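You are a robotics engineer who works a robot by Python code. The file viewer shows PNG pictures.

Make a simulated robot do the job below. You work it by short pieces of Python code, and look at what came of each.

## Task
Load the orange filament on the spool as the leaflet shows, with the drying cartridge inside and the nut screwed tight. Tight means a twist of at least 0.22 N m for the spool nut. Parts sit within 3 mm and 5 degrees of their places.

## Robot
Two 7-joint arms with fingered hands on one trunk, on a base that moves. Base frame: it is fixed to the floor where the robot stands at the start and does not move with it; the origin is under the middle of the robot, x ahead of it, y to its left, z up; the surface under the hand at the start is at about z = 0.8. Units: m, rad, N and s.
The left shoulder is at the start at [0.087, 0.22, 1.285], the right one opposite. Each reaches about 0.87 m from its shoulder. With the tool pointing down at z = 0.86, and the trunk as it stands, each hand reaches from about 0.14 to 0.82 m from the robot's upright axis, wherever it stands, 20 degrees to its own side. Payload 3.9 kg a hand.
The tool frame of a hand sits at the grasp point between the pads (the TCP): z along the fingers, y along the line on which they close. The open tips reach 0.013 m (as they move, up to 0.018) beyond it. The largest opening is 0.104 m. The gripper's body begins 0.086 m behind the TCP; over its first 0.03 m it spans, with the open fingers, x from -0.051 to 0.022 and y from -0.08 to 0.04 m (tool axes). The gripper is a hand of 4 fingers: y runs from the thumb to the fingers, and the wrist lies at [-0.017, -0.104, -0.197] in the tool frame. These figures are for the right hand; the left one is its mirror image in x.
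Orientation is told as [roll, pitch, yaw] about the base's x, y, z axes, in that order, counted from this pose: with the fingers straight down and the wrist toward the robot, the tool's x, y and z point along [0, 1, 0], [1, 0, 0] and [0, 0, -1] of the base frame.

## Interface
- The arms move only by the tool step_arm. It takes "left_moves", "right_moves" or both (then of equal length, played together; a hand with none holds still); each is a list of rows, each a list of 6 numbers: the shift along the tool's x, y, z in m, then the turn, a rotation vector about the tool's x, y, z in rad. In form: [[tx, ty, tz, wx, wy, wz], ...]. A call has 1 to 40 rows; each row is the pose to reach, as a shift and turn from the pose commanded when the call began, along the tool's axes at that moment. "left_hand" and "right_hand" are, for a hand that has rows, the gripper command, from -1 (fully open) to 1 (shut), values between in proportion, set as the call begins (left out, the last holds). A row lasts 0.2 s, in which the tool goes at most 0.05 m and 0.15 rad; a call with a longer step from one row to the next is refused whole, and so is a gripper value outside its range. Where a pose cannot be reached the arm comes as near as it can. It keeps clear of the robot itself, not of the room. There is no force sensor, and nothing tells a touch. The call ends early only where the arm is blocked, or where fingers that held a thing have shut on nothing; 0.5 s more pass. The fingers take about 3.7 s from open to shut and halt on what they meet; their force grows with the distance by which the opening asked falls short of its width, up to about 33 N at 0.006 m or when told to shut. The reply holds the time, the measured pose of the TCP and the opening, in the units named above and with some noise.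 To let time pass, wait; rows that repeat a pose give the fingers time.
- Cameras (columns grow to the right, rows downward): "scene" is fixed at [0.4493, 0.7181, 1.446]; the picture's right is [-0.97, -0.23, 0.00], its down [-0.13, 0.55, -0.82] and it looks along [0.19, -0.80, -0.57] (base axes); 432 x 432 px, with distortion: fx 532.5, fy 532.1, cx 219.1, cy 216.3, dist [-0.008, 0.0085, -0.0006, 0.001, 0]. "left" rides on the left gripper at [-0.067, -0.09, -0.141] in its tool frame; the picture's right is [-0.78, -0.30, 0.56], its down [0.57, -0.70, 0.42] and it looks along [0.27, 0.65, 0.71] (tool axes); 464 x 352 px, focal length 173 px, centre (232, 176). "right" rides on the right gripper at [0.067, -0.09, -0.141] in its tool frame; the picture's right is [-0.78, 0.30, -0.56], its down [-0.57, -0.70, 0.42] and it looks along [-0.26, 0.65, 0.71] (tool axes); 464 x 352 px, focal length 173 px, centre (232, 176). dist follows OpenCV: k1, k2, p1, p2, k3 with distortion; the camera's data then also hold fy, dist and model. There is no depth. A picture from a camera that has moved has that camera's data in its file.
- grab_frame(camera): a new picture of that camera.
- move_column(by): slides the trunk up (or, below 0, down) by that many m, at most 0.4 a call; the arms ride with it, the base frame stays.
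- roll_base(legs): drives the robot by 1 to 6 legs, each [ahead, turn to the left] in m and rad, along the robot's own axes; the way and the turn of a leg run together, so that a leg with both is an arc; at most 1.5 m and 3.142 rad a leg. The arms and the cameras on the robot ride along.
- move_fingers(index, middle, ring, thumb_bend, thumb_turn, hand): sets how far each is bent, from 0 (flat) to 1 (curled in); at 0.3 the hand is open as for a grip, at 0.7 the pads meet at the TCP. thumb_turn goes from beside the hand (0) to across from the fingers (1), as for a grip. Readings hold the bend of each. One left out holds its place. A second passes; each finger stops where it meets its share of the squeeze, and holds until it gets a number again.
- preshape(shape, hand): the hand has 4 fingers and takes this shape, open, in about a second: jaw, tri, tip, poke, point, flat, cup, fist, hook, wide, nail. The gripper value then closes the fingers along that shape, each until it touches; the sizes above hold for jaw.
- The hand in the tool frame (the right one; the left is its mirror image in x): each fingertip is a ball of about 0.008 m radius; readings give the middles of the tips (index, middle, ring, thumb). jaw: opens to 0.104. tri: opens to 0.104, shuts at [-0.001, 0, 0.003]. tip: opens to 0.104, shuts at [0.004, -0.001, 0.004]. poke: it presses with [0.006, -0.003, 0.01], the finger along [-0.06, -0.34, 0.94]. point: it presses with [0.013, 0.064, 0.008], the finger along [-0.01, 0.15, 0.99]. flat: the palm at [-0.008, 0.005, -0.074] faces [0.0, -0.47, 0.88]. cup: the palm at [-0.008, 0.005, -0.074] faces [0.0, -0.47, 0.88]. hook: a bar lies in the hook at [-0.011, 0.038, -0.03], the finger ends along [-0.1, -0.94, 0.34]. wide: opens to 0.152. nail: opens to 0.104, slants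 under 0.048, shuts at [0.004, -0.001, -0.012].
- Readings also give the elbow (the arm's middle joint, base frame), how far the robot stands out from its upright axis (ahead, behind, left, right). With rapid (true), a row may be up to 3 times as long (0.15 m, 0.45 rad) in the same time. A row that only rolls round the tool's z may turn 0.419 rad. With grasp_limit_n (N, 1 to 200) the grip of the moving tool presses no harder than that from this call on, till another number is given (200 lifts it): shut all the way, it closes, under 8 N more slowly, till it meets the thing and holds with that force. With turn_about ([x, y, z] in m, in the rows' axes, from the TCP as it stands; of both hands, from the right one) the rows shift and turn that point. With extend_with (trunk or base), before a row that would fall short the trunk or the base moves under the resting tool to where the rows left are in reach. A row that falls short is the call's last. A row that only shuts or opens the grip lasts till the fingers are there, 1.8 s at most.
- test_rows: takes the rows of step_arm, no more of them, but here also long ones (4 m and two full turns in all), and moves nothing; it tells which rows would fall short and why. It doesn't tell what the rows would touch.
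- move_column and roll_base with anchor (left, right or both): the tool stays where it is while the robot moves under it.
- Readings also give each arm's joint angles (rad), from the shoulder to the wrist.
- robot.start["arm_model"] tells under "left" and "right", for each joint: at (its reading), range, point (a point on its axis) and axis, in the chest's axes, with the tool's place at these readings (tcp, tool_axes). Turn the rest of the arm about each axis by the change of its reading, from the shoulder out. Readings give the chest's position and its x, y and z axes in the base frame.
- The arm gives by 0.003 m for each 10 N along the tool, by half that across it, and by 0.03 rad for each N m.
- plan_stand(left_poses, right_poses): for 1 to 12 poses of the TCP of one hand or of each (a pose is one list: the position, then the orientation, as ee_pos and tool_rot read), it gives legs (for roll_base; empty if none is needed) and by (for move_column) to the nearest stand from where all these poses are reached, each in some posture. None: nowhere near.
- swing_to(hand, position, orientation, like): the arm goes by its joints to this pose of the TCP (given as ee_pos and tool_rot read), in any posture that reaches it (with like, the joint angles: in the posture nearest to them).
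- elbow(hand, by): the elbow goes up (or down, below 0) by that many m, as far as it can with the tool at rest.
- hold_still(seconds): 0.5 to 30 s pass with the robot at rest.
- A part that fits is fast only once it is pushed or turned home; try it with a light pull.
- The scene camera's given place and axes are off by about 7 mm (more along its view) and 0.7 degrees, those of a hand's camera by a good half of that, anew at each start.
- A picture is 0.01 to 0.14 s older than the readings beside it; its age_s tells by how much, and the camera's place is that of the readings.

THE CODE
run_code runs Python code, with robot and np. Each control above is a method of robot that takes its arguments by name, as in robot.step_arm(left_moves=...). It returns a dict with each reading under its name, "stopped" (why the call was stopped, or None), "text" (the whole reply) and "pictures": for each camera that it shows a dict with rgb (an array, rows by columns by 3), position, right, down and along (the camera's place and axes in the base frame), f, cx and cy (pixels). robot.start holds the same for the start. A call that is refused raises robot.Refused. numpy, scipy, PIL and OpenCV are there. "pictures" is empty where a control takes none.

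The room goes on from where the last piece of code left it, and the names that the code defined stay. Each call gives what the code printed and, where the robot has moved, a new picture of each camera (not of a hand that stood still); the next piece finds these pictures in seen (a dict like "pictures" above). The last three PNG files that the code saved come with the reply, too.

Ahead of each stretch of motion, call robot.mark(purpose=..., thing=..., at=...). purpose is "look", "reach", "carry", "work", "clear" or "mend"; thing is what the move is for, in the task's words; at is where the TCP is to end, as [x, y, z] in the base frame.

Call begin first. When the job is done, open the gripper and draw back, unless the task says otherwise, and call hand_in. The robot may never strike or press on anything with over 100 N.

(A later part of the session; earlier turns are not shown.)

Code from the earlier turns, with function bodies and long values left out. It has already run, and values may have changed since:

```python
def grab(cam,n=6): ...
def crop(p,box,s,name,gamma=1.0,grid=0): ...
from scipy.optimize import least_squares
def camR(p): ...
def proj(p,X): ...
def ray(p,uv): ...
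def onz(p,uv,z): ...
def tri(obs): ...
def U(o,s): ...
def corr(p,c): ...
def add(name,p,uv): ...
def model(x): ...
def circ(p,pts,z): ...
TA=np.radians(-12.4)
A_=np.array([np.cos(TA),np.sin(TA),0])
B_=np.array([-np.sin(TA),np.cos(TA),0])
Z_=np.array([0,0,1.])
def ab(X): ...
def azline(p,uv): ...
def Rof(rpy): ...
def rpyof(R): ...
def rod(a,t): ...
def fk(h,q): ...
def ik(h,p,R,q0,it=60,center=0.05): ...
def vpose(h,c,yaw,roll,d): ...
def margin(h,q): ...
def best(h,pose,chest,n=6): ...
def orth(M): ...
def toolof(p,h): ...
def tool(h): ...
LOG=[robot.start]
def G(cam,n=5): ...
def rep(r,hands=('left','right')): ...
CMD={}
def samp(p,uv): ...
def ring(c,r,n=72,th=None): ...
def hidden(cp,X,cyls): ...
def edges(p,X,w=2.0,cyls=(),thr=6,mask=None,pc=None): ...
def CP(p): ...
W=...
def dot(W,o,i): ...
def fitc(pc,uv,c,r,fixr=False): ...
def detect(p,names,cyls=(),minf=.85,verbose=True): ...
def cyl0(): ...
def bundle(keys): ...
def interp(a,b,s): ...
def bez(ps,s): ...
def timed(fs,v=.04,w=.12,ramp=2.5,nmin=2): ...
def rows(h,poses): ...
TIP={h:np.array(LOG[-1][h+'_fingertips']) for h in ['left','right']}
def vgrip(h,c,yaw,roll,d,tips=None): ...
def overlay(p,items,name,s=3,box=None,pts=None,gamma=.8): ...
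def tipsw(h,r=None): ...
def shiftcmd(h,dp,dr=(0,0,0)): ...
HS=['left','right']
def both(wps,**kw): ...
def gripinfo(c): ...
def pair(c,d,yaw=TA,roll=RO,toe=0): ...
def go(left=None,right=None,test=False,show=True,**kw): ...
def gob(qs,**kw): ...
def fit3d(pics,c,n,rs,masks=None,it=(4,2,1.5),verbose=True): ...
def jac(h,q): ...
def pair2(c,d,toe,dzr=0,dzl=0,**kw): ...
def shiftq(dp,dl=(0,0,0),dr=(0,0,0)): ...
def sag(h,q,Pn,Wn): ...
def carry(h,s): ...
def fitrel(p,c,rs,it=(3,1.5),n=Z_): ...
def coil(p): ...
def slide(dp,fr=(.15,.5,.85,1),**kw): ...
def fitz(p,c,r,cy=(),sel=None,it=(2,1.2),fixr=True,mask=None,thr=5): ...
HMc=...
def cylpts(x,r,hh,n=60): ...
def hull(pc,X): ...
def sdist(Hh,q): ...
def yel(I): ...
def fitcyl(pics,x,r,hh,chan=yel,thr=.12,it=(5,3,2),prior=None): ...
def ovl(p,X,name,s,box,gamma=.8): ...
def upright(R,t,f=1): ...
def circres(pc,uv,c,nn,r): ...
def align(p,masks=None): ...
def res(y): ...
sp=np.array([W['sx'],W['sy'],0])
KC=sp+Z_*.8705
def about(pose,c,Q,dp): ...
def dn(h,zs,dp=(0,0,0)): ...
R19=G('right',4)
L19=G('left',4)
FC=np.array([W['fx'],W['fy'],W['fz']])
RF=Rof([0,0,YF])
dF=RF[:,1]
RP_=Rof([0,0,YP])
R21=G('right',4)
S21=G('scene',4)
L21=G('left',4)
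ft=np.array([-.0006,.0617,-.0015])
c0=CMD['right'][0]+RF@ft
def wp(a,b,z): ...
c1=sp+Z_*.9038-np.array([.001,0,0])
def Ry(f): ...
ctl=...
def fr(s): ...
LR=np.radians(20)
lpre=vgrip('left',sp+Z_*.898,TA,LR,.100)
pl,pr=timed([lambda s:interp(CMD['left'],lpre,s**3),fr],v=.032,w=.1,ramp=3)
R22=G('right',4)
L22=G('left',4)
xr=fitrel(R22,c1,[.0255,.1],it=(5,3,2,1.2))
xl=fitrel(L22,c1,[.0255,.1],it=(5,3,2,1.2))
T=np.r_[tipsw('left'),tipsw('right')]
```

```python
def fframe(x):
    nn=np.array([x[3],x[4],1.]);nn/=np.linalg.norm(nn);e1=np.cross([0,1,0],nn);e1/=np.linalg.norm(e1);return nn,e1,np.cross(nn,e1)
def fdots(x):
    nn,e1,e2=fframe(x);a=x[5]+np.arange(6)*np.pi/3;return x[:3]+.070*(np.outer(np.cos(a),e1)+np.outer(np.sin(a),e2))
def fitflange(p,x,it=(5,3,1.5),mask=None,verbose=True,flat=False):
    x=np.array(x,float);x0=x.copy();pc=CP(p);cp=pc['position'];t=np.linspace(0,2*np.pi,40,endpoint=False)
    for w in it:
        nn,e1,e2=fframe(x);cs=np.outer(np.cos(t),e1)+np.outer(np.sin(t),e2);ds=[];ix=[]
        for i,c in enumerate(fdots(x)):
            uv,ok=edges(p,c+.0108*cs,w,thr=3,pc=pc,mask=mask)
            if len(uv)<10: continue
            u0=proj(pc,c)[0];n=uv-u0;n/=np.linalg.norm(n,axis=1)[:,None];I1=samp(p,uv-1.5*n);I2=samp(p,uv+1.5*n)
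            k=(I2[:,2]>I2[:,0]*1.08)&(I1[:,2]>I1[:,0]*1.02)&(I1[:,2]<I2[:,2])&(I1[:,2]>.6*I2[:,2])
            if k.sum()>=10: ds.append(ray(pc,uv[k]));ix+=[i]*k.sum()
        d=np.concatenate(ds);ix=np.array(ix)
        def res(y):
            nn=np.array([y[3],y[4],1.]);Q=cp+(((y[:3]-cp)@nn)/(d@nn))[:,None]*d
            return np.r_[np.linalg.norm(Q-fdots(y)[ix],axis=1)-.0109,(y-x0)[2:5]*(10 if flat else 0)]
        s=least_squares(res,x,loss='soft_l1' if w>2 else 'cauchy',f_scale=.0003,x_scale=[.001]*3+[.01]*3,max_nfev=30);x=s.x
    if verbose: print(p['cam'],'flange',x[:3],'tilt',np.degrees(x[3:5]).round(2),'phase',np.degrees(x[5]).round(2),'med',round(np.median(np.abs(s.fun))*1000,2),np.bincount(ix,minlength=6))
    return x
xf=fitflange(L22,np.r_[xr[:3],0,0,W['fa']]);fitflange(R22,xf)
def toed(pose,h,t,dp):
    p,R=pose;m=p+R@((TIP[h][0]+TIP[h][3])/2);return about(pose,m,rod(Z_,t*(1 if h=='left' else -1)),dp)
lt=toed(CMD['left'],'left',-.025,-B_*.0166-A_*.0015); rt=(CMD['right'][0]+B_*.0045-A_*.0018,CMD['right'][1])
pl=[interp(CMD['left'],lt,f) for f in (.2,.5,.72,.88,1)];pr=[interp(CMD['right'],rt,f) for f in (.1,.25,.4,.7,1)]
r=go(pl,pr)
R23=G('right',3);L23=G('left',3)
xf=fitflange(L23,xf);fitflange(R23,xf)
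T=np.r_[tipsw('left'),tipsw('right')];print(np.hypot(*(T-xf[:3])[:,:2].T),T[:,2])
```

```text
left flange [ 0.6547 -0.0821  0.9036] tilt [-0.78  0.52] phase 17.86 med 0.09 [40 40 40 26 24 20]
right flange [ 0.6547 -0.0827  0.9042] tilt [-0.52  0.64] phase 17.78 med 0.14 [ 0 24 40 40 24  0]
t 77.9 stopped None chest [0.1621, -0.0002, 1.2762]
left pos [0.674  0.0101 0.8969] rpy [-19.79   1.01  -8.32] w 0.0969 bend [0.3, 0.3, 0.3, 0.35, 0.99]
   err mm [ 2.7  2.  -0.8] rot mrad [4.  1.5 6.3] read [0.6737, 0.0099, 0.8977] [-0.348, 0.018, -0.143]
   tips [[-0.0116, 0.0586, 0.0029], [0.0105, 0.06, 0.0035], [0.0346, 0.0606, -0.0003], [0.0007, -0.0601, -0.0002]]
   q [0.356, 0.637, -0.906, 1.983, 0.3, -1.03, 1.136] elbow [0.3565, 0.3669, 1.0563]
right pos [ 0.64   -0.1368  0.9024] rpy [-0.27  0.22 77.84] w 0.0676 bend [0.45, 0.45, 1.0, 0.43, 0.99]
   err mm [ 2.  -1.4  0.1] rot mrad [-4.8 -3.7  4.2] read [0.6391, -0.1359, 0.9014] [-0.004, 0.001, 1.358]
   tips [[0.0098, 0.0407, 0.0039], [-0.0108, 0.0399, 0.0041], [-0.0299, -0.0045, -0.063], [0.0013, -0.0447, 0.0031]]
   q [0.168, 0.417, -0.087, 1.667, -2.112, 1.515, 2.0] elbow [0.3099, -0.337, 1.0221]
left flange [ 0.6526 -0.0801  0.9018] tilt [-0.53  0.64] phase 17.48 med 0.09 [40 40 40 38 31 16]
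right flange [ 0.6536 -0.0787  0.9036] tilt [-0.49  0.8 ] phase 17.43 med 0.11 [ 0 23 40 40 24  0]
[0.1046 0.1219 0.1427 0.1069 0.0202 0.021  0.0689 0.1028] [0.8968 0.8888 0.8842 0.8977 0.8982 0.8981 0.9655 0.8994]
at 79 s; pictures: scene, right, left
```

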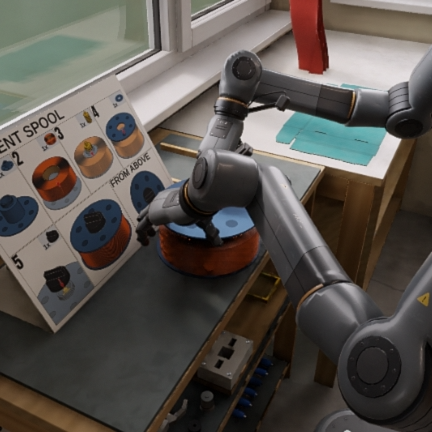

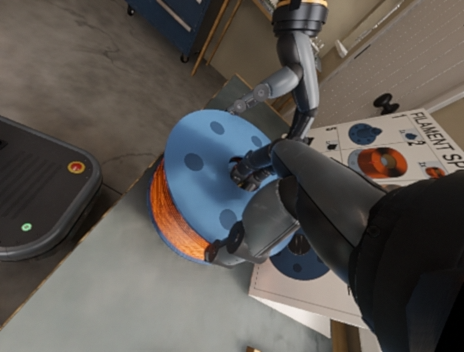

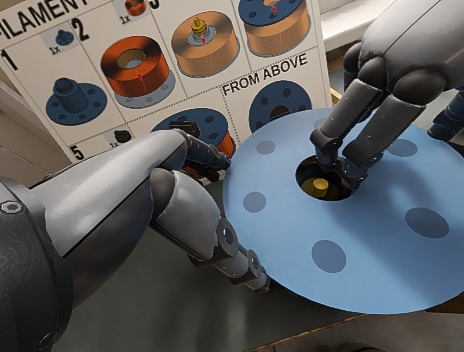

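```python
lt=toed(CMD['left'],'left',-.018,-B_*.0028); rt=(CMD['right'][0]+B_*.0012,CMD['right'][1])
r=go([interp(CMD['left'],lt,f) for f in (.5,1)],[interp(CMD['right'],rt,f) for f in (.5,1)])
L24=G('left',2);xf=fitflange(L24,xf)
T=np.r_[tipsw('left'),tipsw('right')];print(np.hypot(*(T-xf[:3])[:,:2].T),T[:,2])
crop(L24,(190,130,290,300),7,'a.png',.6);
```

```text
t 79.3 stopped None chest [0.1621, 0.0, 1.2762]
left pos [0.6729 0.0088 0.8972] rpy [-19.45   1.03  -9.04] w 0.104 bend [0.3, 0.3, 0.3, 0.29, 0.98]
   err mm [ 2.   3.5 -0.4] rot mrad [ 9.9  0.7 11.7] read [0.6733, 0.0088, 0.8969] [-0.34, 0.017, -0.157]
   tips [[-0.0118, 0.0598, 0.0021], [0.0105, 0.06, 0.0035], [0.0346, 0.0606, -0.0003], [-0.0002, -0.0608, 0.0009]]
   q [0.363, 0.637, -0.911, 1.979, 0.307, -1.03, 1.122] elbow [0.3566, 0.366, 1.0557]
right pos [ 0.6385 -0.1369  0.9016] rpy [-0.25  0.22 77.72] w 0.0669 bend [0.46, 0.45, 1.0, 0.43, 0.99]
   err mm [ 0.3 -2.6 -0.7] rot mrad [-4.7 -3.5  2.1] read [0.639, -0.1359, 0.9009] [-0.004, 0.002, 1.356]
   tips [[0.0105, 0.0389, 0.0045], [-0.0111, 0.0396, 0.004], [-0.0299, -0.0045, -0.063], [0.0007, -0.0465, 0.0028]]
   q [0.168, 0.417, -0.089, 1.667, -2.114, 1.515, 2.002] elbow [0.3099, -0.337, 1.0221]
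left flange [ 0.6513 -0.0813  0.9025] tilt [-0.77  0.91] phase 17.46 med 0.1 [40 40 40 40 29 14]
[0.1048 0.1213 0.1422 0.1065 0.0213 0.0203 0.0678 0.1035] [0.8981 0.8894 0.8849 0.8976 0.8969 0.8975 0.9647 0.8989]
at 79 s; pictures: scene, a.png
```

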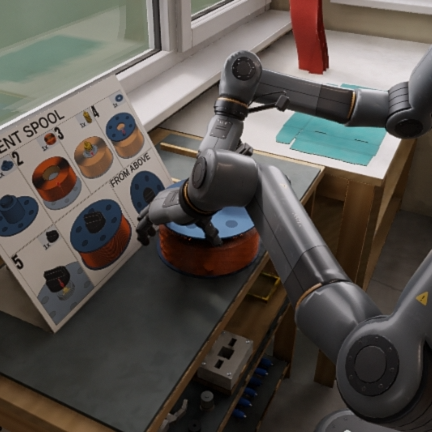

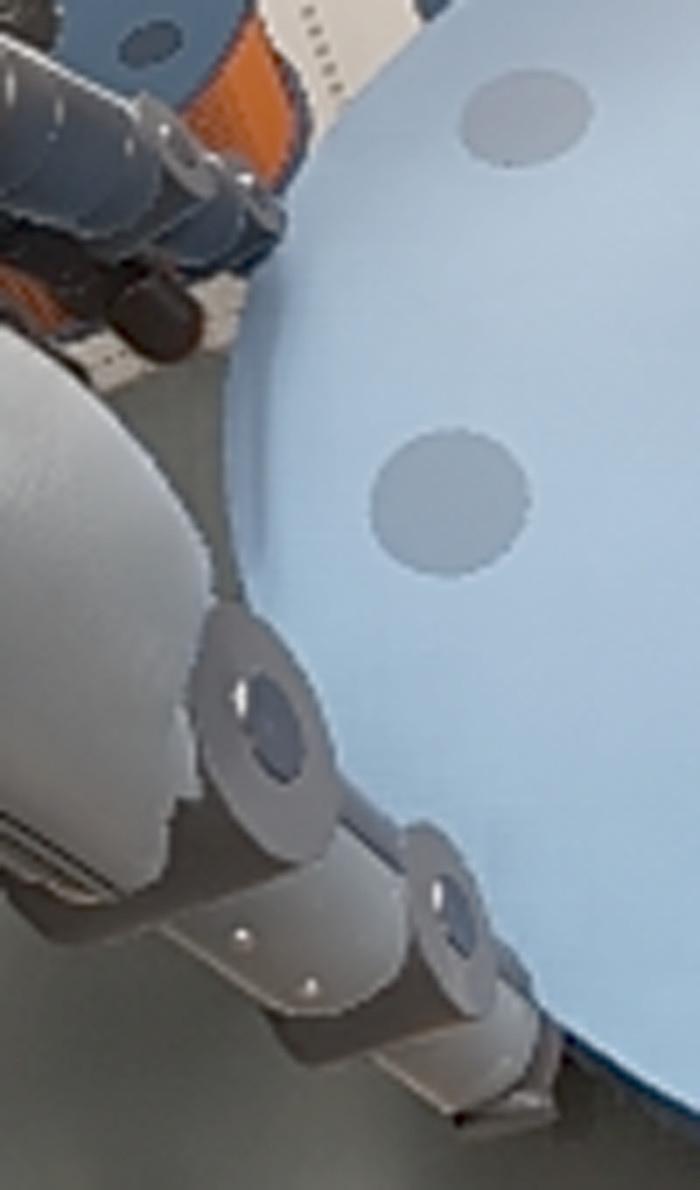

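```python
r=robot.move_fingers(hand='right',index=.30,middle=.30); rep(r)
L25=G('left',2);R25=G('right',2);xf=fitflange(L25,xf);fitflange(R25,xf)
T=np.r_[tipsw('left'),tipsw('right')];print(np.hypot(*(T-xf[:3])[:,:2].T),T[:,2])
crop(L25,(200,90,464,320),4,'a.png',.7);
```

```text
t 80.6 stopped None chest [0.1621, -0.0001, 1.2762]
left pos [0.6739 0.0069 0.8975] rpy [-19.76   0.87  -9.5 ] w 0.1013 bend [0.31, 0.3, 0.3, 0.29, 0.97]
   err mm [ 3.   1.5 -0.2] rot mrad [ 4.1 -1.1  3.7] read [0.6729, 0.0074, 0.8958] [-0.345, 0.014, -0.164]
   tips [[-0.0124, 0.0582, 0.0028], [0.0105, 0.06, 0.0035], [0.0346, 0.0606, -0.0003], [-0.0011, -0.0595, 0.0005]]
   q [0.363, 0.637, -0.913, 1.979, 0.309, -1.021, 1.121] elbow [0.3563, 0.3667, 1.0542]
right pos [ 0.6392 -0.1366  0.9025] rpy [-0.27  0.07 77.77] w 0.081 bend [0.42, 0.32, 1.0, 0.4, 0.97]
   err mm [ 0.9 -2.3  0.2] rot mrad [-2.2 -4.4  2.9] read [0.6404, -0.1349, 0.9019] [-0.006, -0.001, 1.358]
   tips [[0.0107, 0.0441, 0.0045], [-0.011, 0.0575, 0.0035], [-0.0299, -0.0045, -0.063], [0.0002, -0.0519, 0.0014]]
   q [0.168, 0.415, -0.089, 1.667, -2.112, 1.513, 2.0] elbow [0.3099, -0.337, 1.0221]
left flange [ 0.6513 -0.0841  0.9023] tilt [-0.84  0.52] phase 17.22 med 0.09 [40 40 40 40 34  0]
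right flange [ 0.651  -0.0835  0.9025] tilt [-0.58  0.61] phase 17.42 med 0.1 [ 0 21 40 40 24  0]
[0.104  0.1223 0.1432 0.1061 0.015  0.0109 0.065  0.1057] [0.8982 0.8897 0.8852 0.8983 0.8979 0.899  0.9657 0.9012]
at 81 s; pictures: scene, right, a.png
```

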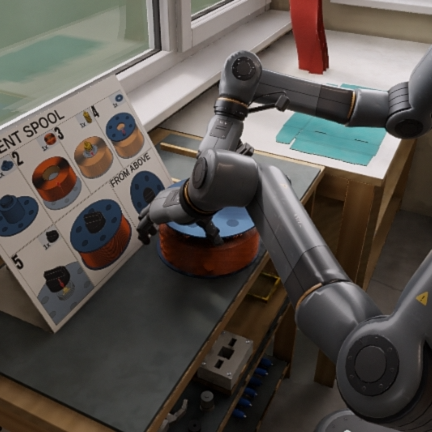

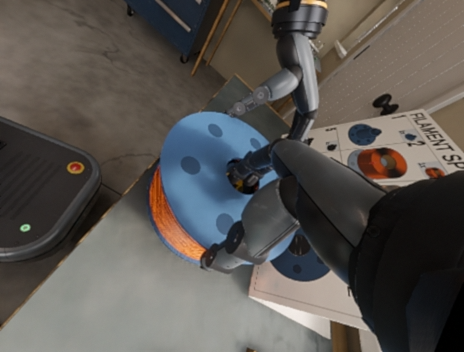

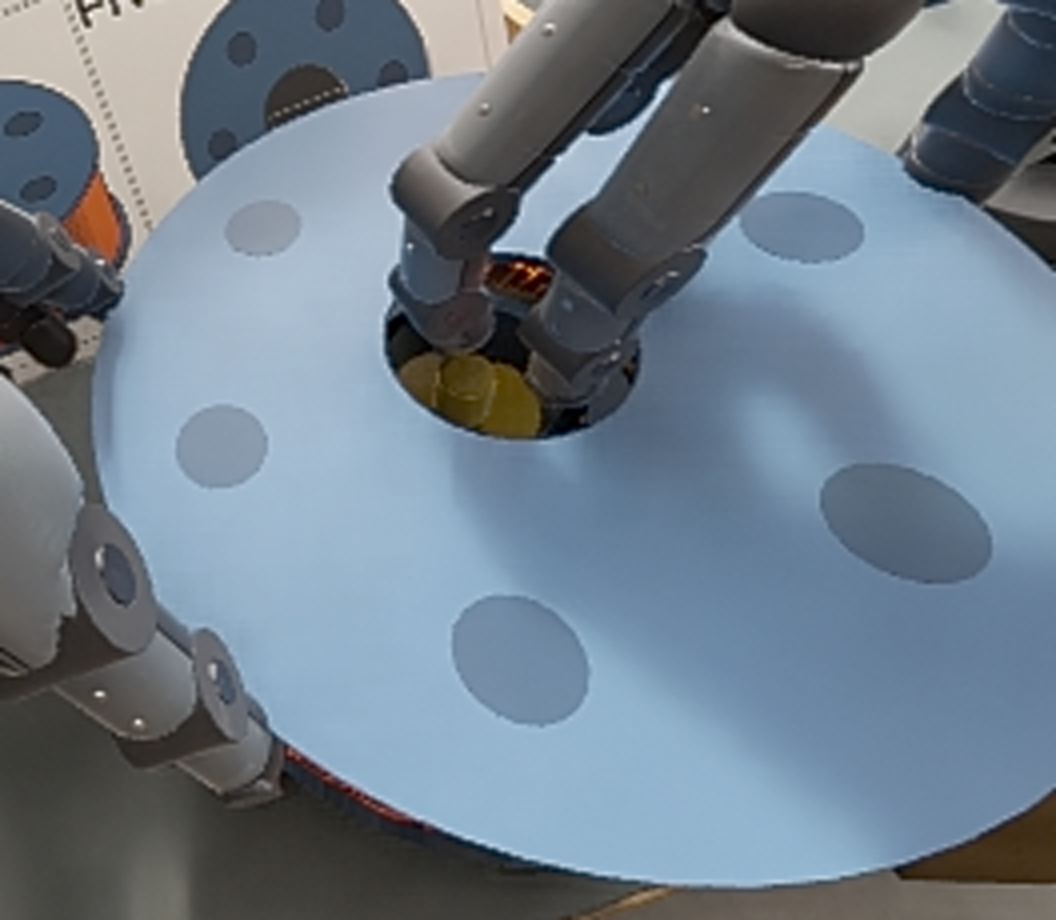

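```python
lt=(CMD['left'][0]+B_*.002+A_*.0016,CMD['left'][1]); rt=(CMD['right'][0]+B_*.0075+A_*.0016,CMD['right'][1])
r=go([interp(CMD['left'],lt,f) for f in (0,.4,1)],[interp(CMD['right'],rt,f) for f in (.4,.8,1)])
L26=G('left',2);R26=G('right',2);xf=fitflange(L26,xf+[.002,.004,0,0,0,0]);fitflange(R26,xf)
T=np.r_[tipsw('left'),tipsw('right')];print(np.hypot(*(T-xf[:3])[:,:2].T),T[:,2])
crop(L26,(200,90,464,320),4,'a.png',.7);
```

```text
t 81.7 stopped None chest [0.1621, -0.0001, 1.2762]
left pos [0.6741 0.01   0.8971] rpy [-19.59   0.91  -9.16] w 0.0945 bend [0.35, 0.3, 0.3, 0.35, 0.98]
   err mm [ 1.3  3.  -0.6] rot mrad [ 7.1 -0.9  9.6] read [0.6735, 0.0107, 0.8971] [-0.344, 0.014, -0.16]
   tips [[-0.0118, 0.0529, 0.0033], [0.0105, 0.06, 0.0035], [0.0346, 0.0606, -0.0003], [-0.0001, -0.0607, 0.0017]]
   q [0.363, 0.641, -0.909, 1.979, 0.312, -1.021, 1.119] elbow [0.3555, 0.3678, 1.0535]
right pos [ 0.6411 -0.1297  0.9018] rpy [-0.21 -0.04 77.74] w 0.0894 bend [0.39, 0.31, 1.0, 0.4, 0.96]
   err mm [-0.3 -2.4 -0.5] rot mrad [-0.1 -3.7  2.5] read [0.6421, -0.1283, 0.9] [-0.004, -0.001, 1.356]
   tips [[0.0111, 0.0477, 0.0057], [-0.0116, 0.0583, 0.004], [-0.0299, -0.0045, -0.063], [0.003, -0.0575, 0.0012]]
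   q [0.18, 0.407, -0.101, 1.658, -2.121, 1.508, 2.011] elbow [0.3157, -0.3318, 1.0197]
left flange [ 0.6486 -0.0812  0.9016] tilt [-0.36  0.46] phase 18.44 med 0.09 [40 40 40 40 40  0]
right flange [ 0.649  -0.081   0.9025] tilt [-0.21  0.52] phase 18.73 med 0.1 [ 0 23 40 40 23  0]
[0.1043 0.1253 0.146  0.1061 0.0077 0.018  0.0624 0.106 ] [0.8971 0.8893 0.8848 0.8965 0.8962 0.898  0.9651 0.9008]
at 82 s; pictures: scene, right, a.png
```

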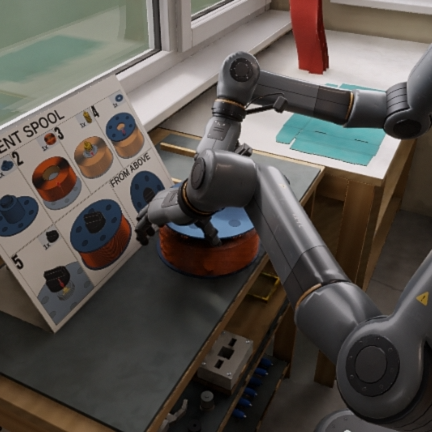

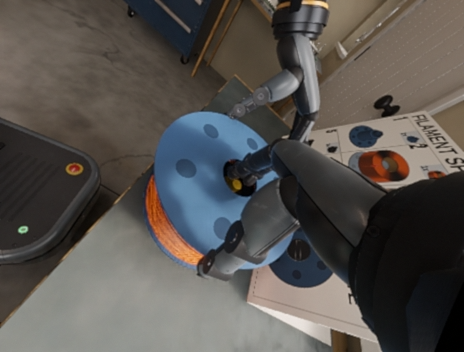

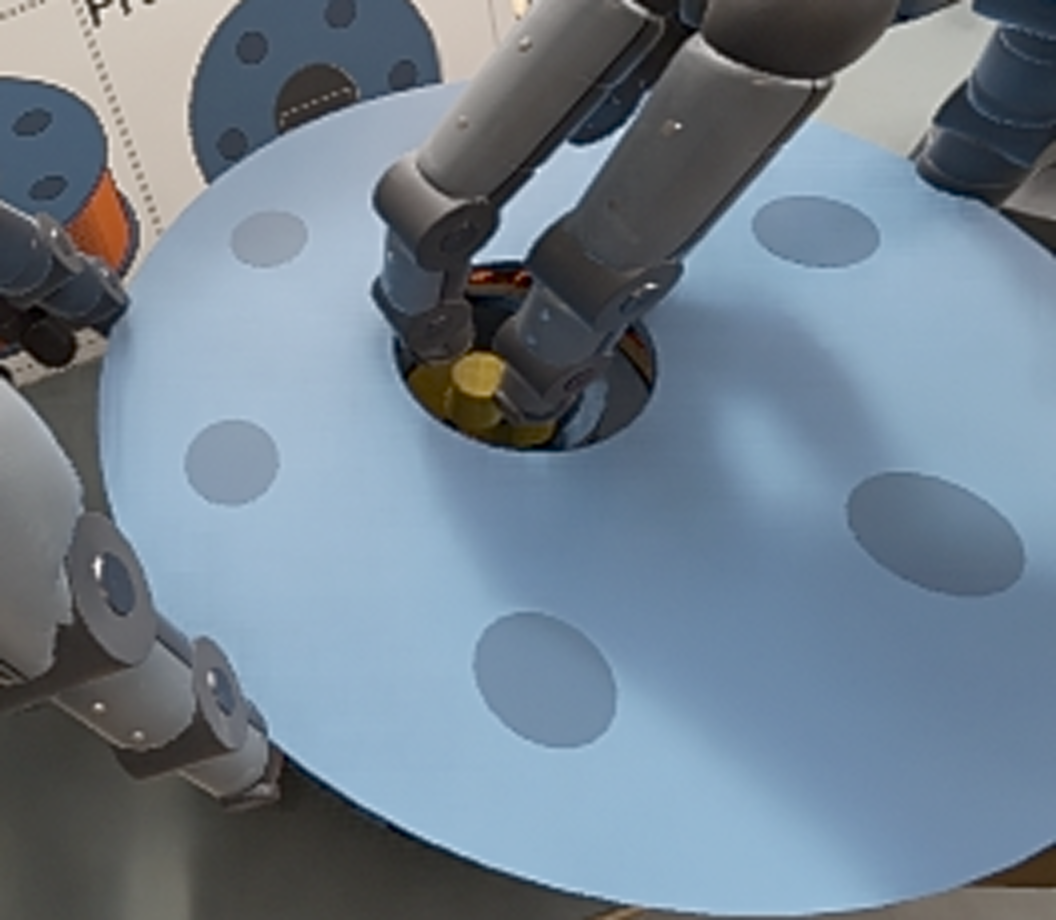

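```python
print(fitflange(G('left',1),xf))
th_=np.array(LOG[-1]['right_fingertips'][3]); pv=CMD['right'][0]+CMD['right'][1]@th_+B_*.004
dp=np.array([.0045,.001,0])
fs=(.08,.27,.5,.73,.92,1)
pr=[about(CMD['right'],pv,rod(A_,np.radians(18)*f),dp*f) for f in fs]; pl=[(CMD['left'][0]+dp*f,CMD['left'][1]) for f in fs]
go(pl,pr,test=True)
```

```text
left flange [ 0.648  -0.0816  0.9015] tilt [0.02 0.66] phase 19.11 med 0.1 [40 40 40 40 40  0]
[ 0.648  -0.0816  0.9015  0.0004  0.0116  0.3336]
6 every row is in reach
left fingertips at the last pose, as now bent (base frame): [[0.727, -0.012, 0.896], [0.739, 0.007, 0.89], [0.743, 0.031, 0.885], [0.619, 0.018, 0.898]]
right fingertips at the last pose, as now bent (base frame): [[0.647, -0.078, 0.93], [0.67, -0.076, 0.933], [0.671, -0.158, 0.978], [0.633, -0.182, 0.9]]
at 82 s; pictures: scene
```

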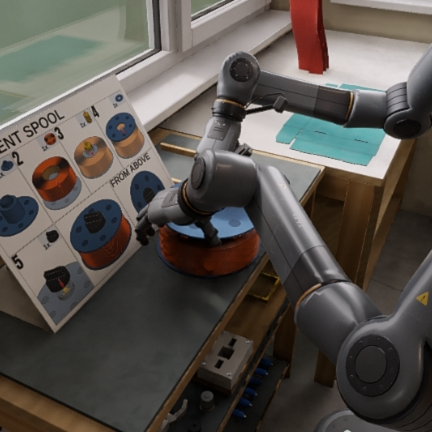

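```python
r=go(pl,pr)
L27=G('left',3);R27=G('right',3);xf=fitflange(L27,xf+[.004,.001,0,0,0,0]);xg=fitflange(R27,xf)
T=np.r_[tipsw('left'),tipsw('right')];print(np.hypot(*(T-xf[:3])[:,:2].T),T[:,2])
its=[(sp+Z_*W['nz'],.021),(sp+Z_*W['nz'],.025)]
overlay(L27,its+[(xf[:3],.026)],'a.png',10,(280,140,380,220),gamma=.5);overlay(R27,its+[(xg[:3],.026)],'b.png',10,(180,165,280,245),gamma=.5)
```

```text
t 84.2 stopped None chest [0.1621, -0.0001, 1.2762]
left pos [0.6783 0.0094 0.8984] rpy [-19.9    0.96  -9.73] w 0.0925 bend [0.36, 0.3, 0.3, 0.37, 0.98]
   err mm [0.9 1.4 0.8] rot mrad [ 2.   0.8 -0.3] read [0.6798, 0.0088, 0.8967] [-0.348, 0.015, -0.168]
   tips [[-0.0117, 0.0501, 0.0055], [0.0105, 0.06, 0.0035], [0.0346, 0.0606, -0.0003], [-0.0013, -0.0571, 0.0017]]
   q [0.374, 0.639, -0.906, 1.967, 0.332, -1.014, 1.107] elbow [0.3601, 0.3677, 1.0552]
right pos [ 0.6478 -0.1312  0.9186] rpy [ -0.34 -17.65  77.53] w 0.1036 bend [0.33, 0.3, 1.0, 0.4, 0.96]
   err mm [ 2.5 -2.  -0.2] rot mrad [-7.2 -4.1 -3. ] read [0.6478, -0.1296, 0.9189] [-0.005, -0.31, 1.355]
   tips [[0.0116, 0.0568, 0.0029], [-0.0103, 0.0599, 0.0031], [-0.0299, -0.0045, -0.063], [0.0028, -0.0608, 0.0001]]
   q [0.105, 0.344, 0.026, 1.593, -1.871, 1.457, 1.806] elbow [0.2951, -0.3198, 1.011]
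left flange [ 0.6513 -0.084   0.9058] tilt [-2.24  0.8 ] phase 19.13 med 0.08 [40 40 40 40 40 12]
right flange [ 0.6517 -0.0841  0.9053] tilt [-1.39  0.91] phase 19.93 med 0.1 [ 0 17 40 40 25  0]
[0.1025 0.1257 0.1464 0.1045 0.0109 0.0212 0.0779 0.1032] [0.896  0.8902 0.8855 0.8975 0.9329 0.9337 0.9769 0.8995]
at 86 s; pictures: scene, right, left, a.png, b.png
```

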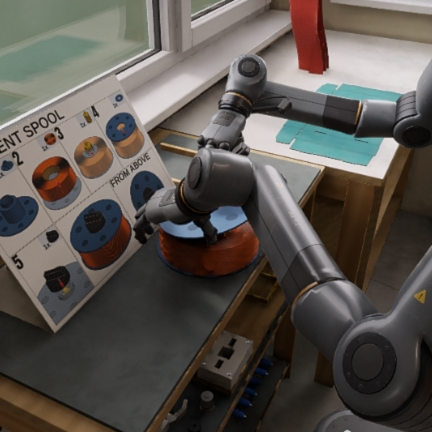

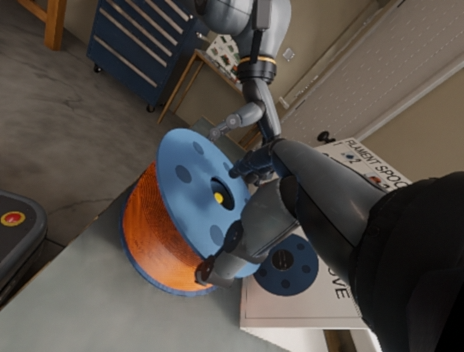

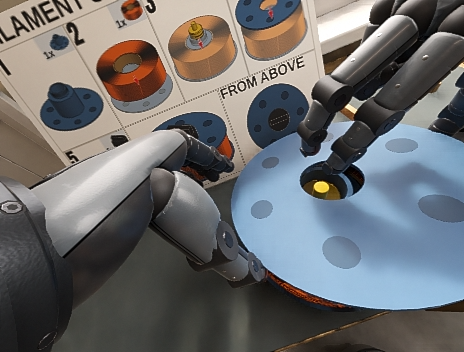

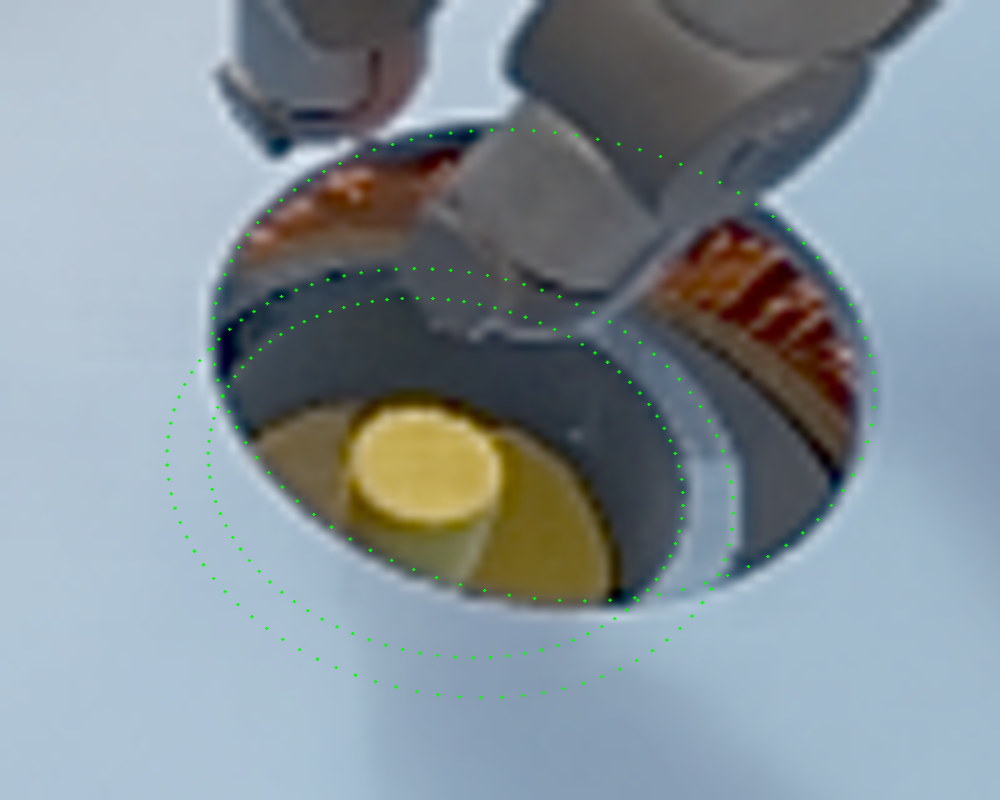

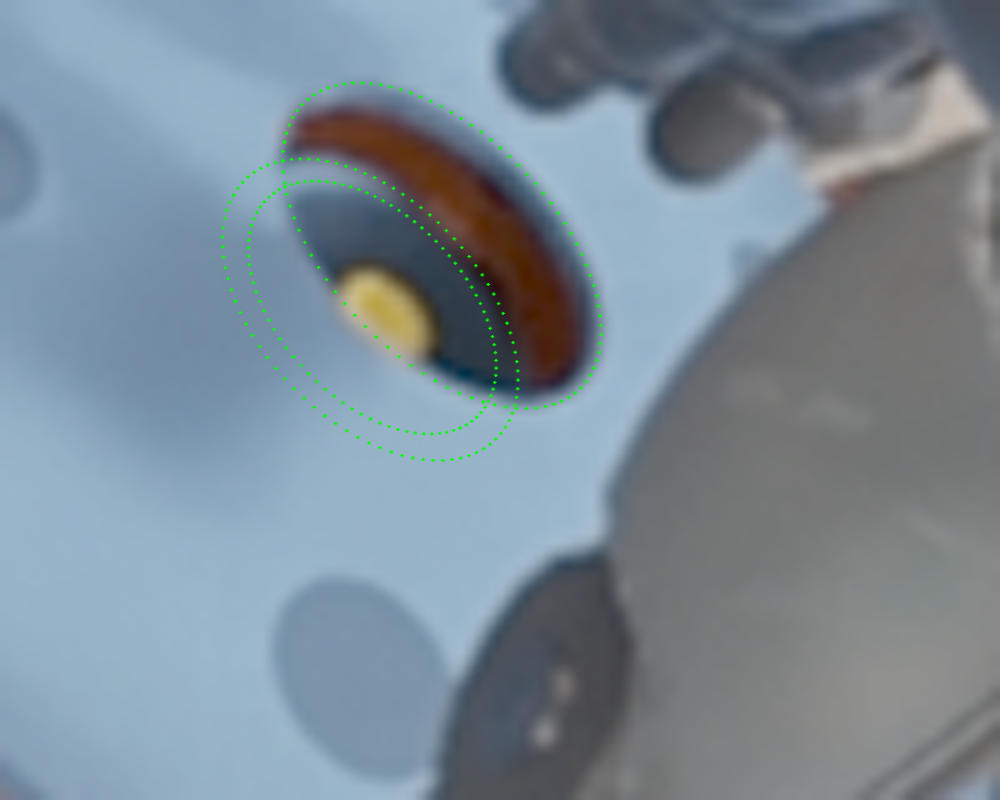

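```python
kn=np.array([.656,-.0806,.8835])
offs=[]
for p,m in ((L19,None),(R19,HMc)):
    a=fitz(p,kn,.0062,mask=m,it=(2,1.2)); b=fitz(p,sp+Z_*W['nz'],.021,mask=m); offs.append(a[:2]-b[:2])
print(offs)
KOFF={'left':offs[0],'right':offs[1]}
def flrel(xf,n=1):
    o=[]
    for h in HS:
        p=G(h,n); x=fitflange(p,xf,it=(4,2,1.3)); a=fitz(p,kn,.0062,it=(2.5,1.2),thr=15,mask=[]); b=a[:2]-KOFF[h]
        print('   neck',b,'offset mm',((x[:2]-b)*1000).round(1)); o.append((x,x[:2]-b,p))
    return o
def movefl(x,off,dz,ft=1,fs=(.15,.5,.85,1),sq=0):
    Q=upright(np.eye(3),x[3:5],ft); dp=np.r_[-off,dz]
    t={h:about(CMD[h],x[:3],Q,dp+B_*sq*(1 if h=='right' else -1)) for h in HS}
    return gob([{h:interp(CMD[h],t[h],f) for h in HS} for f in fs],show=False)
o=flrel(xf); x=(o[0][0]*2+o[1][0])/3; off=(o[0][1]*2+o[1][1])/3
r=movefl(x,off,.8935-x[2])
o=flrel(np.r_[sp[:2],.8935,0,0,x[5]],2)
overlay(o[0][2],its+[(o[0][0][:3],.026)],'a.png',10,(280,140,380,220),gamma=.5);overlay(o[1][2],its+[(o[1][0][:3],.026)],'b.png',10,(180,165,280,245),gamma=.5)
rep(r)
```

```text
[array([0.0009, 0.    ]), array([0.0005, 0.0001])]
left flange [ 0.6521 -0.0882  0.8877] tilt [-2.53 -9.  ] phase 21.37 med 0.09 [40 40 40 37 40 14]
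   neck [ 0.6545 -0.08  ] offset mm [-2.4 -8.2]
Traceback (most recent call last):
  File "code56", line 18, in <module>
    o=flrel(xf); x=(o[0][0]*2+o[1][0])/3; off=(o[0][1]*2+o[1][1])/3
  File "code56", line 11, in flrel
    p=G(h,n); x=fitflange(p,xf,it=(4,2,1.3)); a=fitz(p,kn,.0062,it=(2.5,1.2),thr=15,mask=[]); b=a[:2]-KOFF[h]
                ~~~~~~~~~^^^^^^^^^^^^^^^^^^^
  File "code50", line 16, in fitflange
    d=np.concatenate(ds);ix=np.array(ix)
ValueError: need at least one array to concatenate
at 87 s; pictures: none, as the robot has not moved
```

```python
L28=G('left',3);R28=G('right',3);S28=G('scene',3)
xf=fitflange(L28,np.r_[.6521,-.0882,.8877,np.radians([-2.5,-9,21.4])]);xg=fitflange(R28,xf)
crop(L28,(190,90,464,330),4,'a.png',.7);crop(R28,(100,100,310,310),5,'b.png',.7);crop(S28,(130,150,290,290),7,'c.png',.6);
```

```text
left flange [ 0.6521 -0.0882  0.8877] tilt [-2.52 -8.97] phase 21.37 med 0.1 [40 40 40 40 40 15]
right flange [ 0.6541 -0.0869  0.8885] tilt [-2.4  -9.09] phase 21.3 med 0.1 [ 0 18 40 21 26  0]
at 87 s; pictures: a.png, b.png, c.png
```

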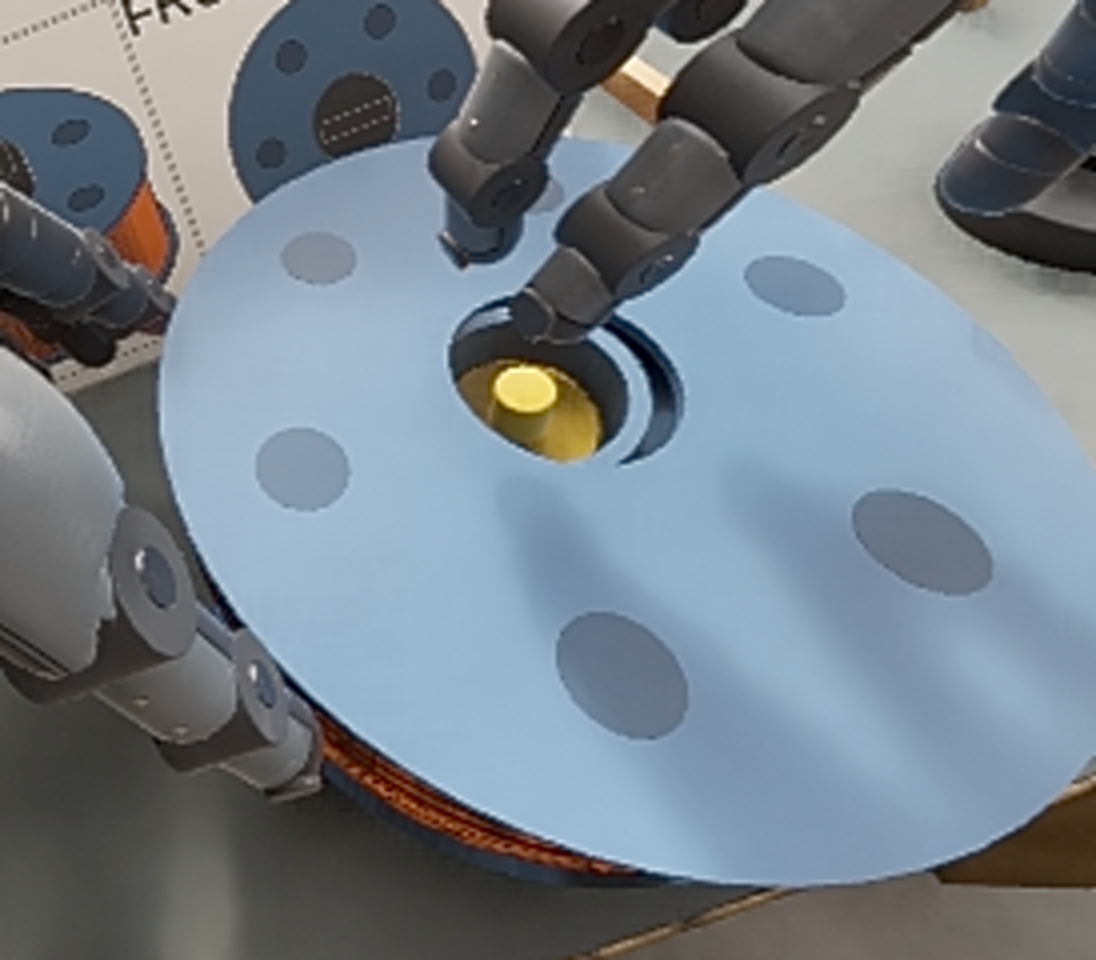

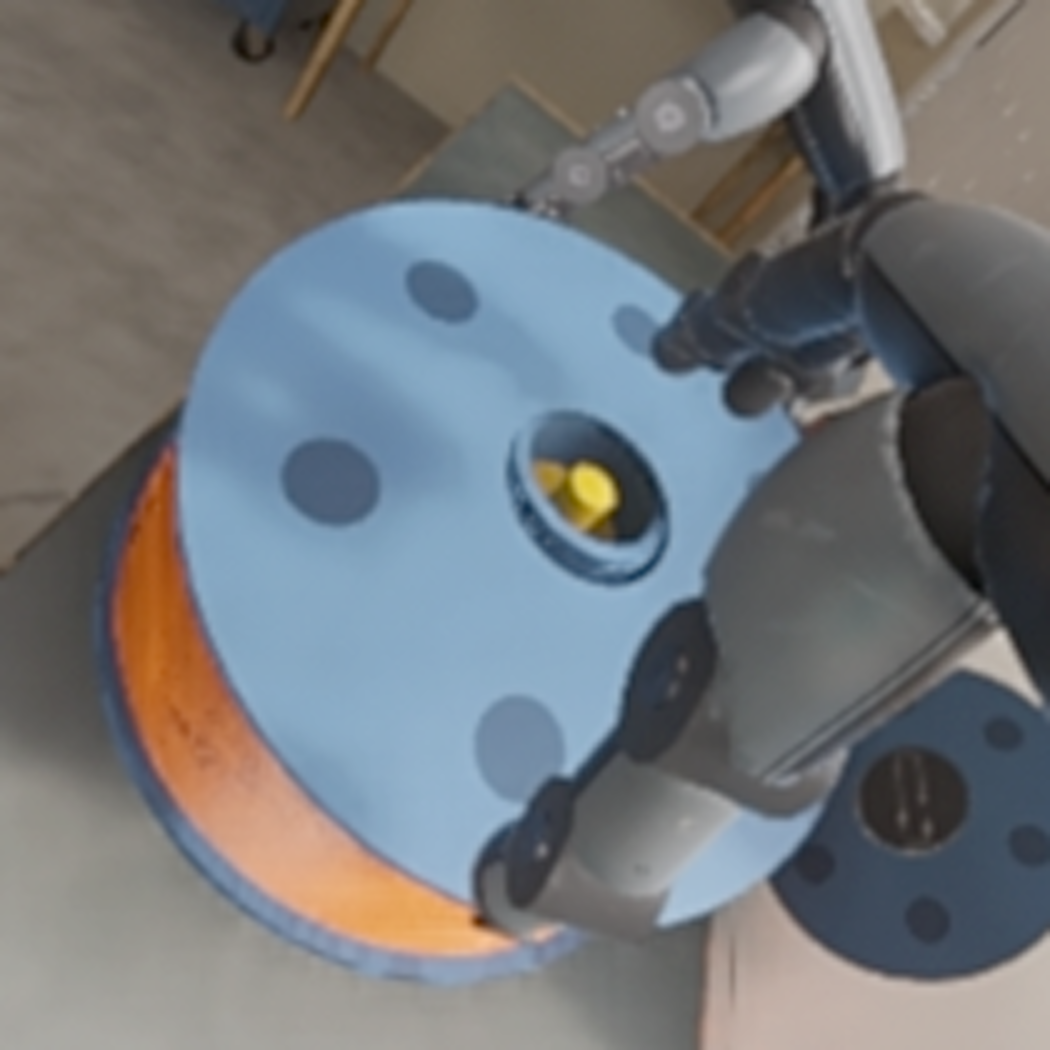

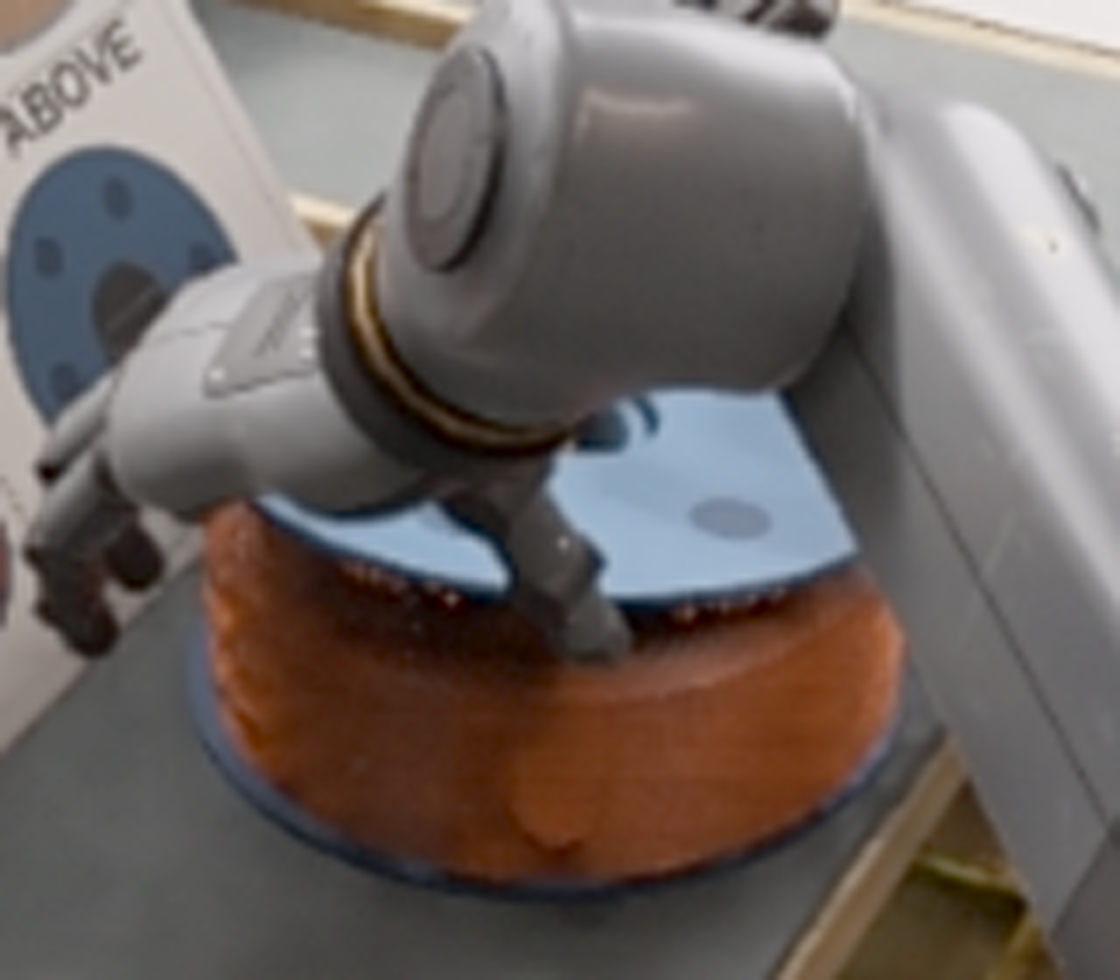

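```python
robot.mark(purpose='mend',thing='top flange of the spool',at=[.643,-.135,.893])
th_=np.array(LOG[-1]['right_fingertips'][3]); t0=CMD['right'][0]+CMD['right'][1]@th_
Rn=rod(A_,np.radians(6))@CMD['right'][1]
t1=sp-B_*.128+Z_*.8695-np.array([.001,-.001,0]); print(ab(t0-sp),ab(t1-sp))
def fr(s):
    c,R=bez([(t0,CMD['right'][1]),(np.r_[t1[:2],t0[2]],Rn),(t1,Rn)],s); return (c-R@th_,R)
pr,=timed([fr],v=.012,w=.06,ramp=1.5)
r=go(right=pr)
print(r['left_fingertips'])
L29=G('left',2);R29=G('right',2);xf=fitflange(L29,xf);xg=fitflange(R29,xf)
T=np.r_[tipsw('left'),tipsw('right')];print(ab(T-sp))
overlay(R29,[(KC,.095)],'a.png',5,(100,100,310,310),T)
```

```text
[[-0.0004 -0.1076  0.8999]] [[-0.0012 -0.1272  0.8695]]
t 88.6 stopped None chest [0.162, -0.0001, 1.2762]
right pos [ 0.6423 -0.151   0.8946] rpy [ -0.33 -23.75  77.62] w 0.1054 bend [0.33, 0.3, 1.0, 0.13, 0.96]
   err mm [ 2.6 -0.5  0.3] rot mrad [-5.4 -4.2 -2. ] read [0.6425, -0.1503, 0.8955] [-0.003, -0.417, 1.355]
   tips [[0.0126, 0.0555, 0.0037], [-0.0103, 0.0599, 0.0031], [-0.0299, -0.0045, -0.063], [0.0023, -0.0649, -0.0023]]
   q [0.058, 0.314, 0.089, 1.494, -1.777, 1.463, 1.635] elbow [0.2795, -0.3148, 1.006]
[[-0.0116, 0.0546, 0.004], [0.0105, 0.06, 0.0035], [0.0346, 0.0606, -0.0003], [0.0003, -0.0597, 0.0017]]
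left flange [ 0.6521 -0.0881  0.8876] tilt [-2.47 -9.  ] phase 21.36 med 0.1 [40 40 40 40 22 25]
right flange [ 0.6535 -0.087   0.8883] tilt [-2.43 -8.87] phase 21.39 med 0.12 [ 0 23 40 40 26  0]
[[ 0.0598  0.0819  0.8972]
 [ 0.064   0.1031  0.8901]
 [ 0.0634  0.127   0.8854]
 [-0.055   0.0883  0.897 ]
 [-0.0084 -0.0193  0.9135]
 [ 0.0145 -0.0156  0.916 ]
 [ 0.0338 -0.1012  0.9507]
 [ 0.0019 -0.132   0.8706]]
at 89 s; pictures: scene, right, left, a.png
```

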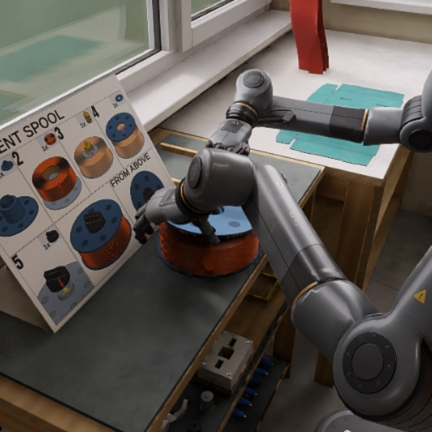

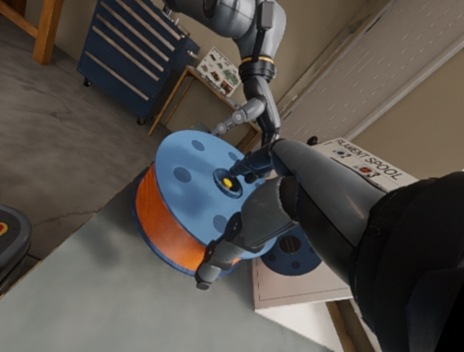

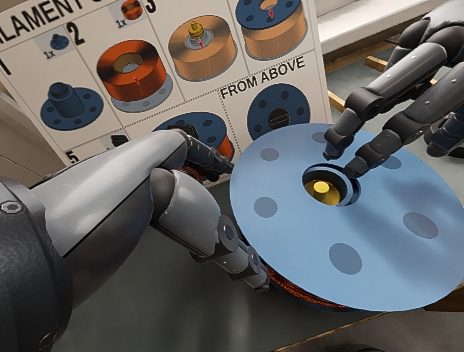

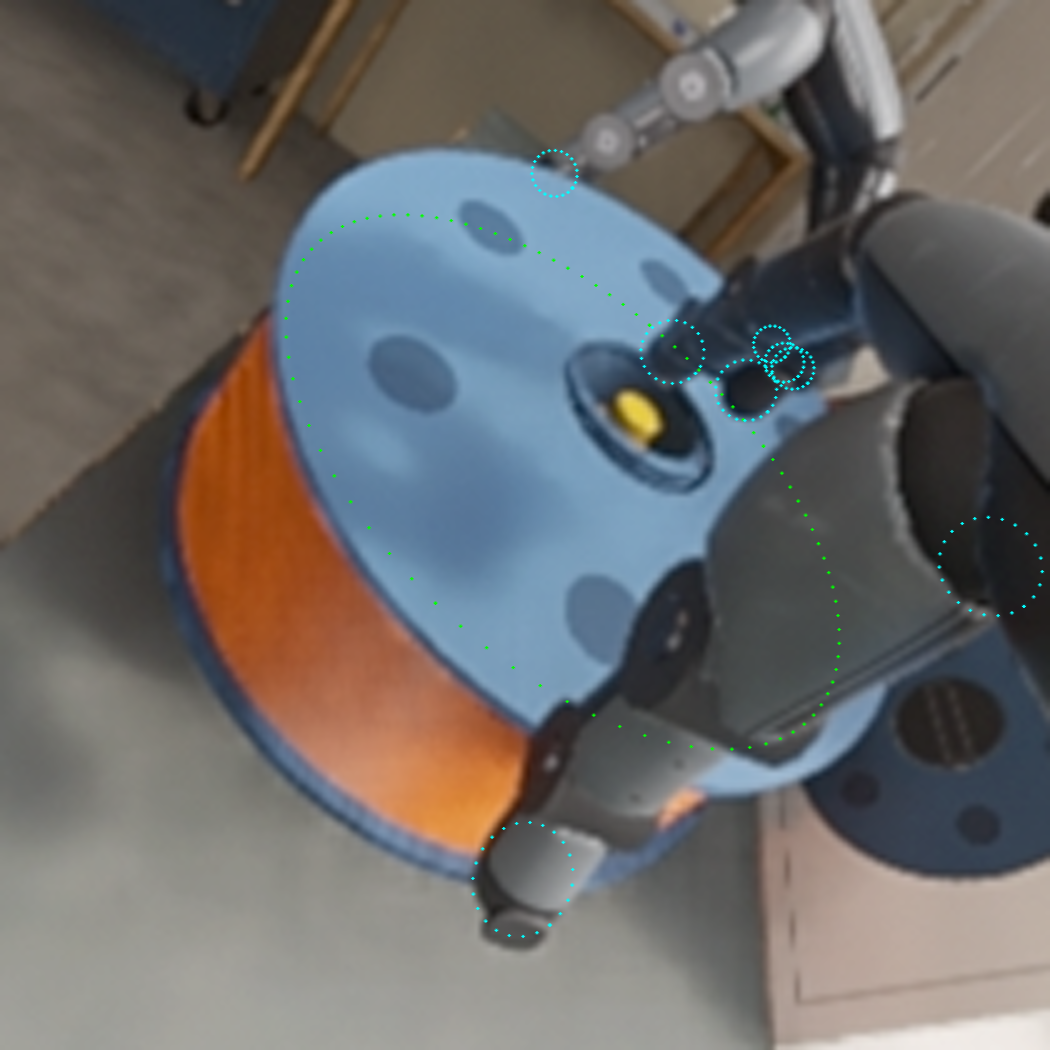

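```python
pr=[(CMD['right'][0]+B_*d-Z_*.001-A_*.001,CMD['right'][1]) for d in (.005,.013,.019,.022,.0245,.027,.028)]
pl=[(CMD['left'][0]+B_*d,CMD['left'][1]) for d in (0,0,0,0,.0008,.0016,.002)]
r=go(pl,pr)
L30=G('left',2);R30=G('right',2)
crop(L30,(190,90,464,330),4,'a.png',.7);crop(R30,(100,100,310,310),5,'b.png',.7)
xf=fitflange(L30,xf+[.001,.005,0,0,0,0]);xg=fitflange(R30,xf)
T=np.r_[tipsw('left'),tipsw('right')];print(ab(T-sp))
```

```text
t 90.4 stopped None chest [0.1619, -0.0003, 1.2762]
left pos [0.6782 0.0102 0.8989] rpy [-19.97   0.84  -9.68] w 0.1012 bend [0.31, 0.3, 0.3, 0.29, 0.98]
   err mm [0.4 0.3 1.2] rot mrad [ 0.3 -1.1  0.7] read [0.6784, 0.0094, 0.8989] [-0.349, 0.013, -0.168]
   tips [[-0.012, 0.0593, 0.0027], [0.0105, 0.06, 0.0035], [0.0346, 0.0606, -0.0003], [0.0003, -0.0597, 0.0017]]
   q [0.374, 0.642, -0.904, 1.972, 0.335, -1.014, 1.107] elbow [0.3618, 0.3682, 1.0585]
right pos [ 0.647  -0.1233  0.8935] rpy [ -0.25 -23.81  77.53] w 0.1109 bend [0.31, 0.3, 1.0, 0.25, 0.96]
   err mm [ 2.2 -0.4  0.2] rot mrad [-4.  -3.2 -2.9] read [0.6459, -0.1231, 0.8936] [-0.003, -0.416, 1.355]
   tips [[0.0117, 0.0576, 0.0029], [-0.0103, 0.0599, 0.0031], [-0.0299, -0.0045, -0.063], [0.002, -0.0666, -0.0009]]
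   q [0.07, 0.284, 0.044, 1.501, -1.808, 1.421, 1.663] elbow [0.2822, -0.3061, 1.0033]
left flange [ 0.6526 -0.072   0.9059] tilt [  4.14 -17.27] phase 21.71 med 0.26 [ 0  0 19 14 18  0]
right flange [ 0.6512 -0.104   0.9173] tilt [ 0.2  -6.46] phase 9.99 med 0.19 [ 0  0  0 27  0  0]
[[ 0.0644  0.0841  0.8996]
 [ 0.064   0.105   0.8911]
 [ 0.0634  0.129   0.8865]
 [-0.055   0.0904  0.8981]
 [-0.0088  0.0103  0.9141]
 [ 0.0132  0.0124  0.9149]
 [ 0.0324 -0.0733  0.9494]
 [ 0.0007 -0.1049  0.8674]]
at 90 s; pictures: scene, right, a.png, b.png
```

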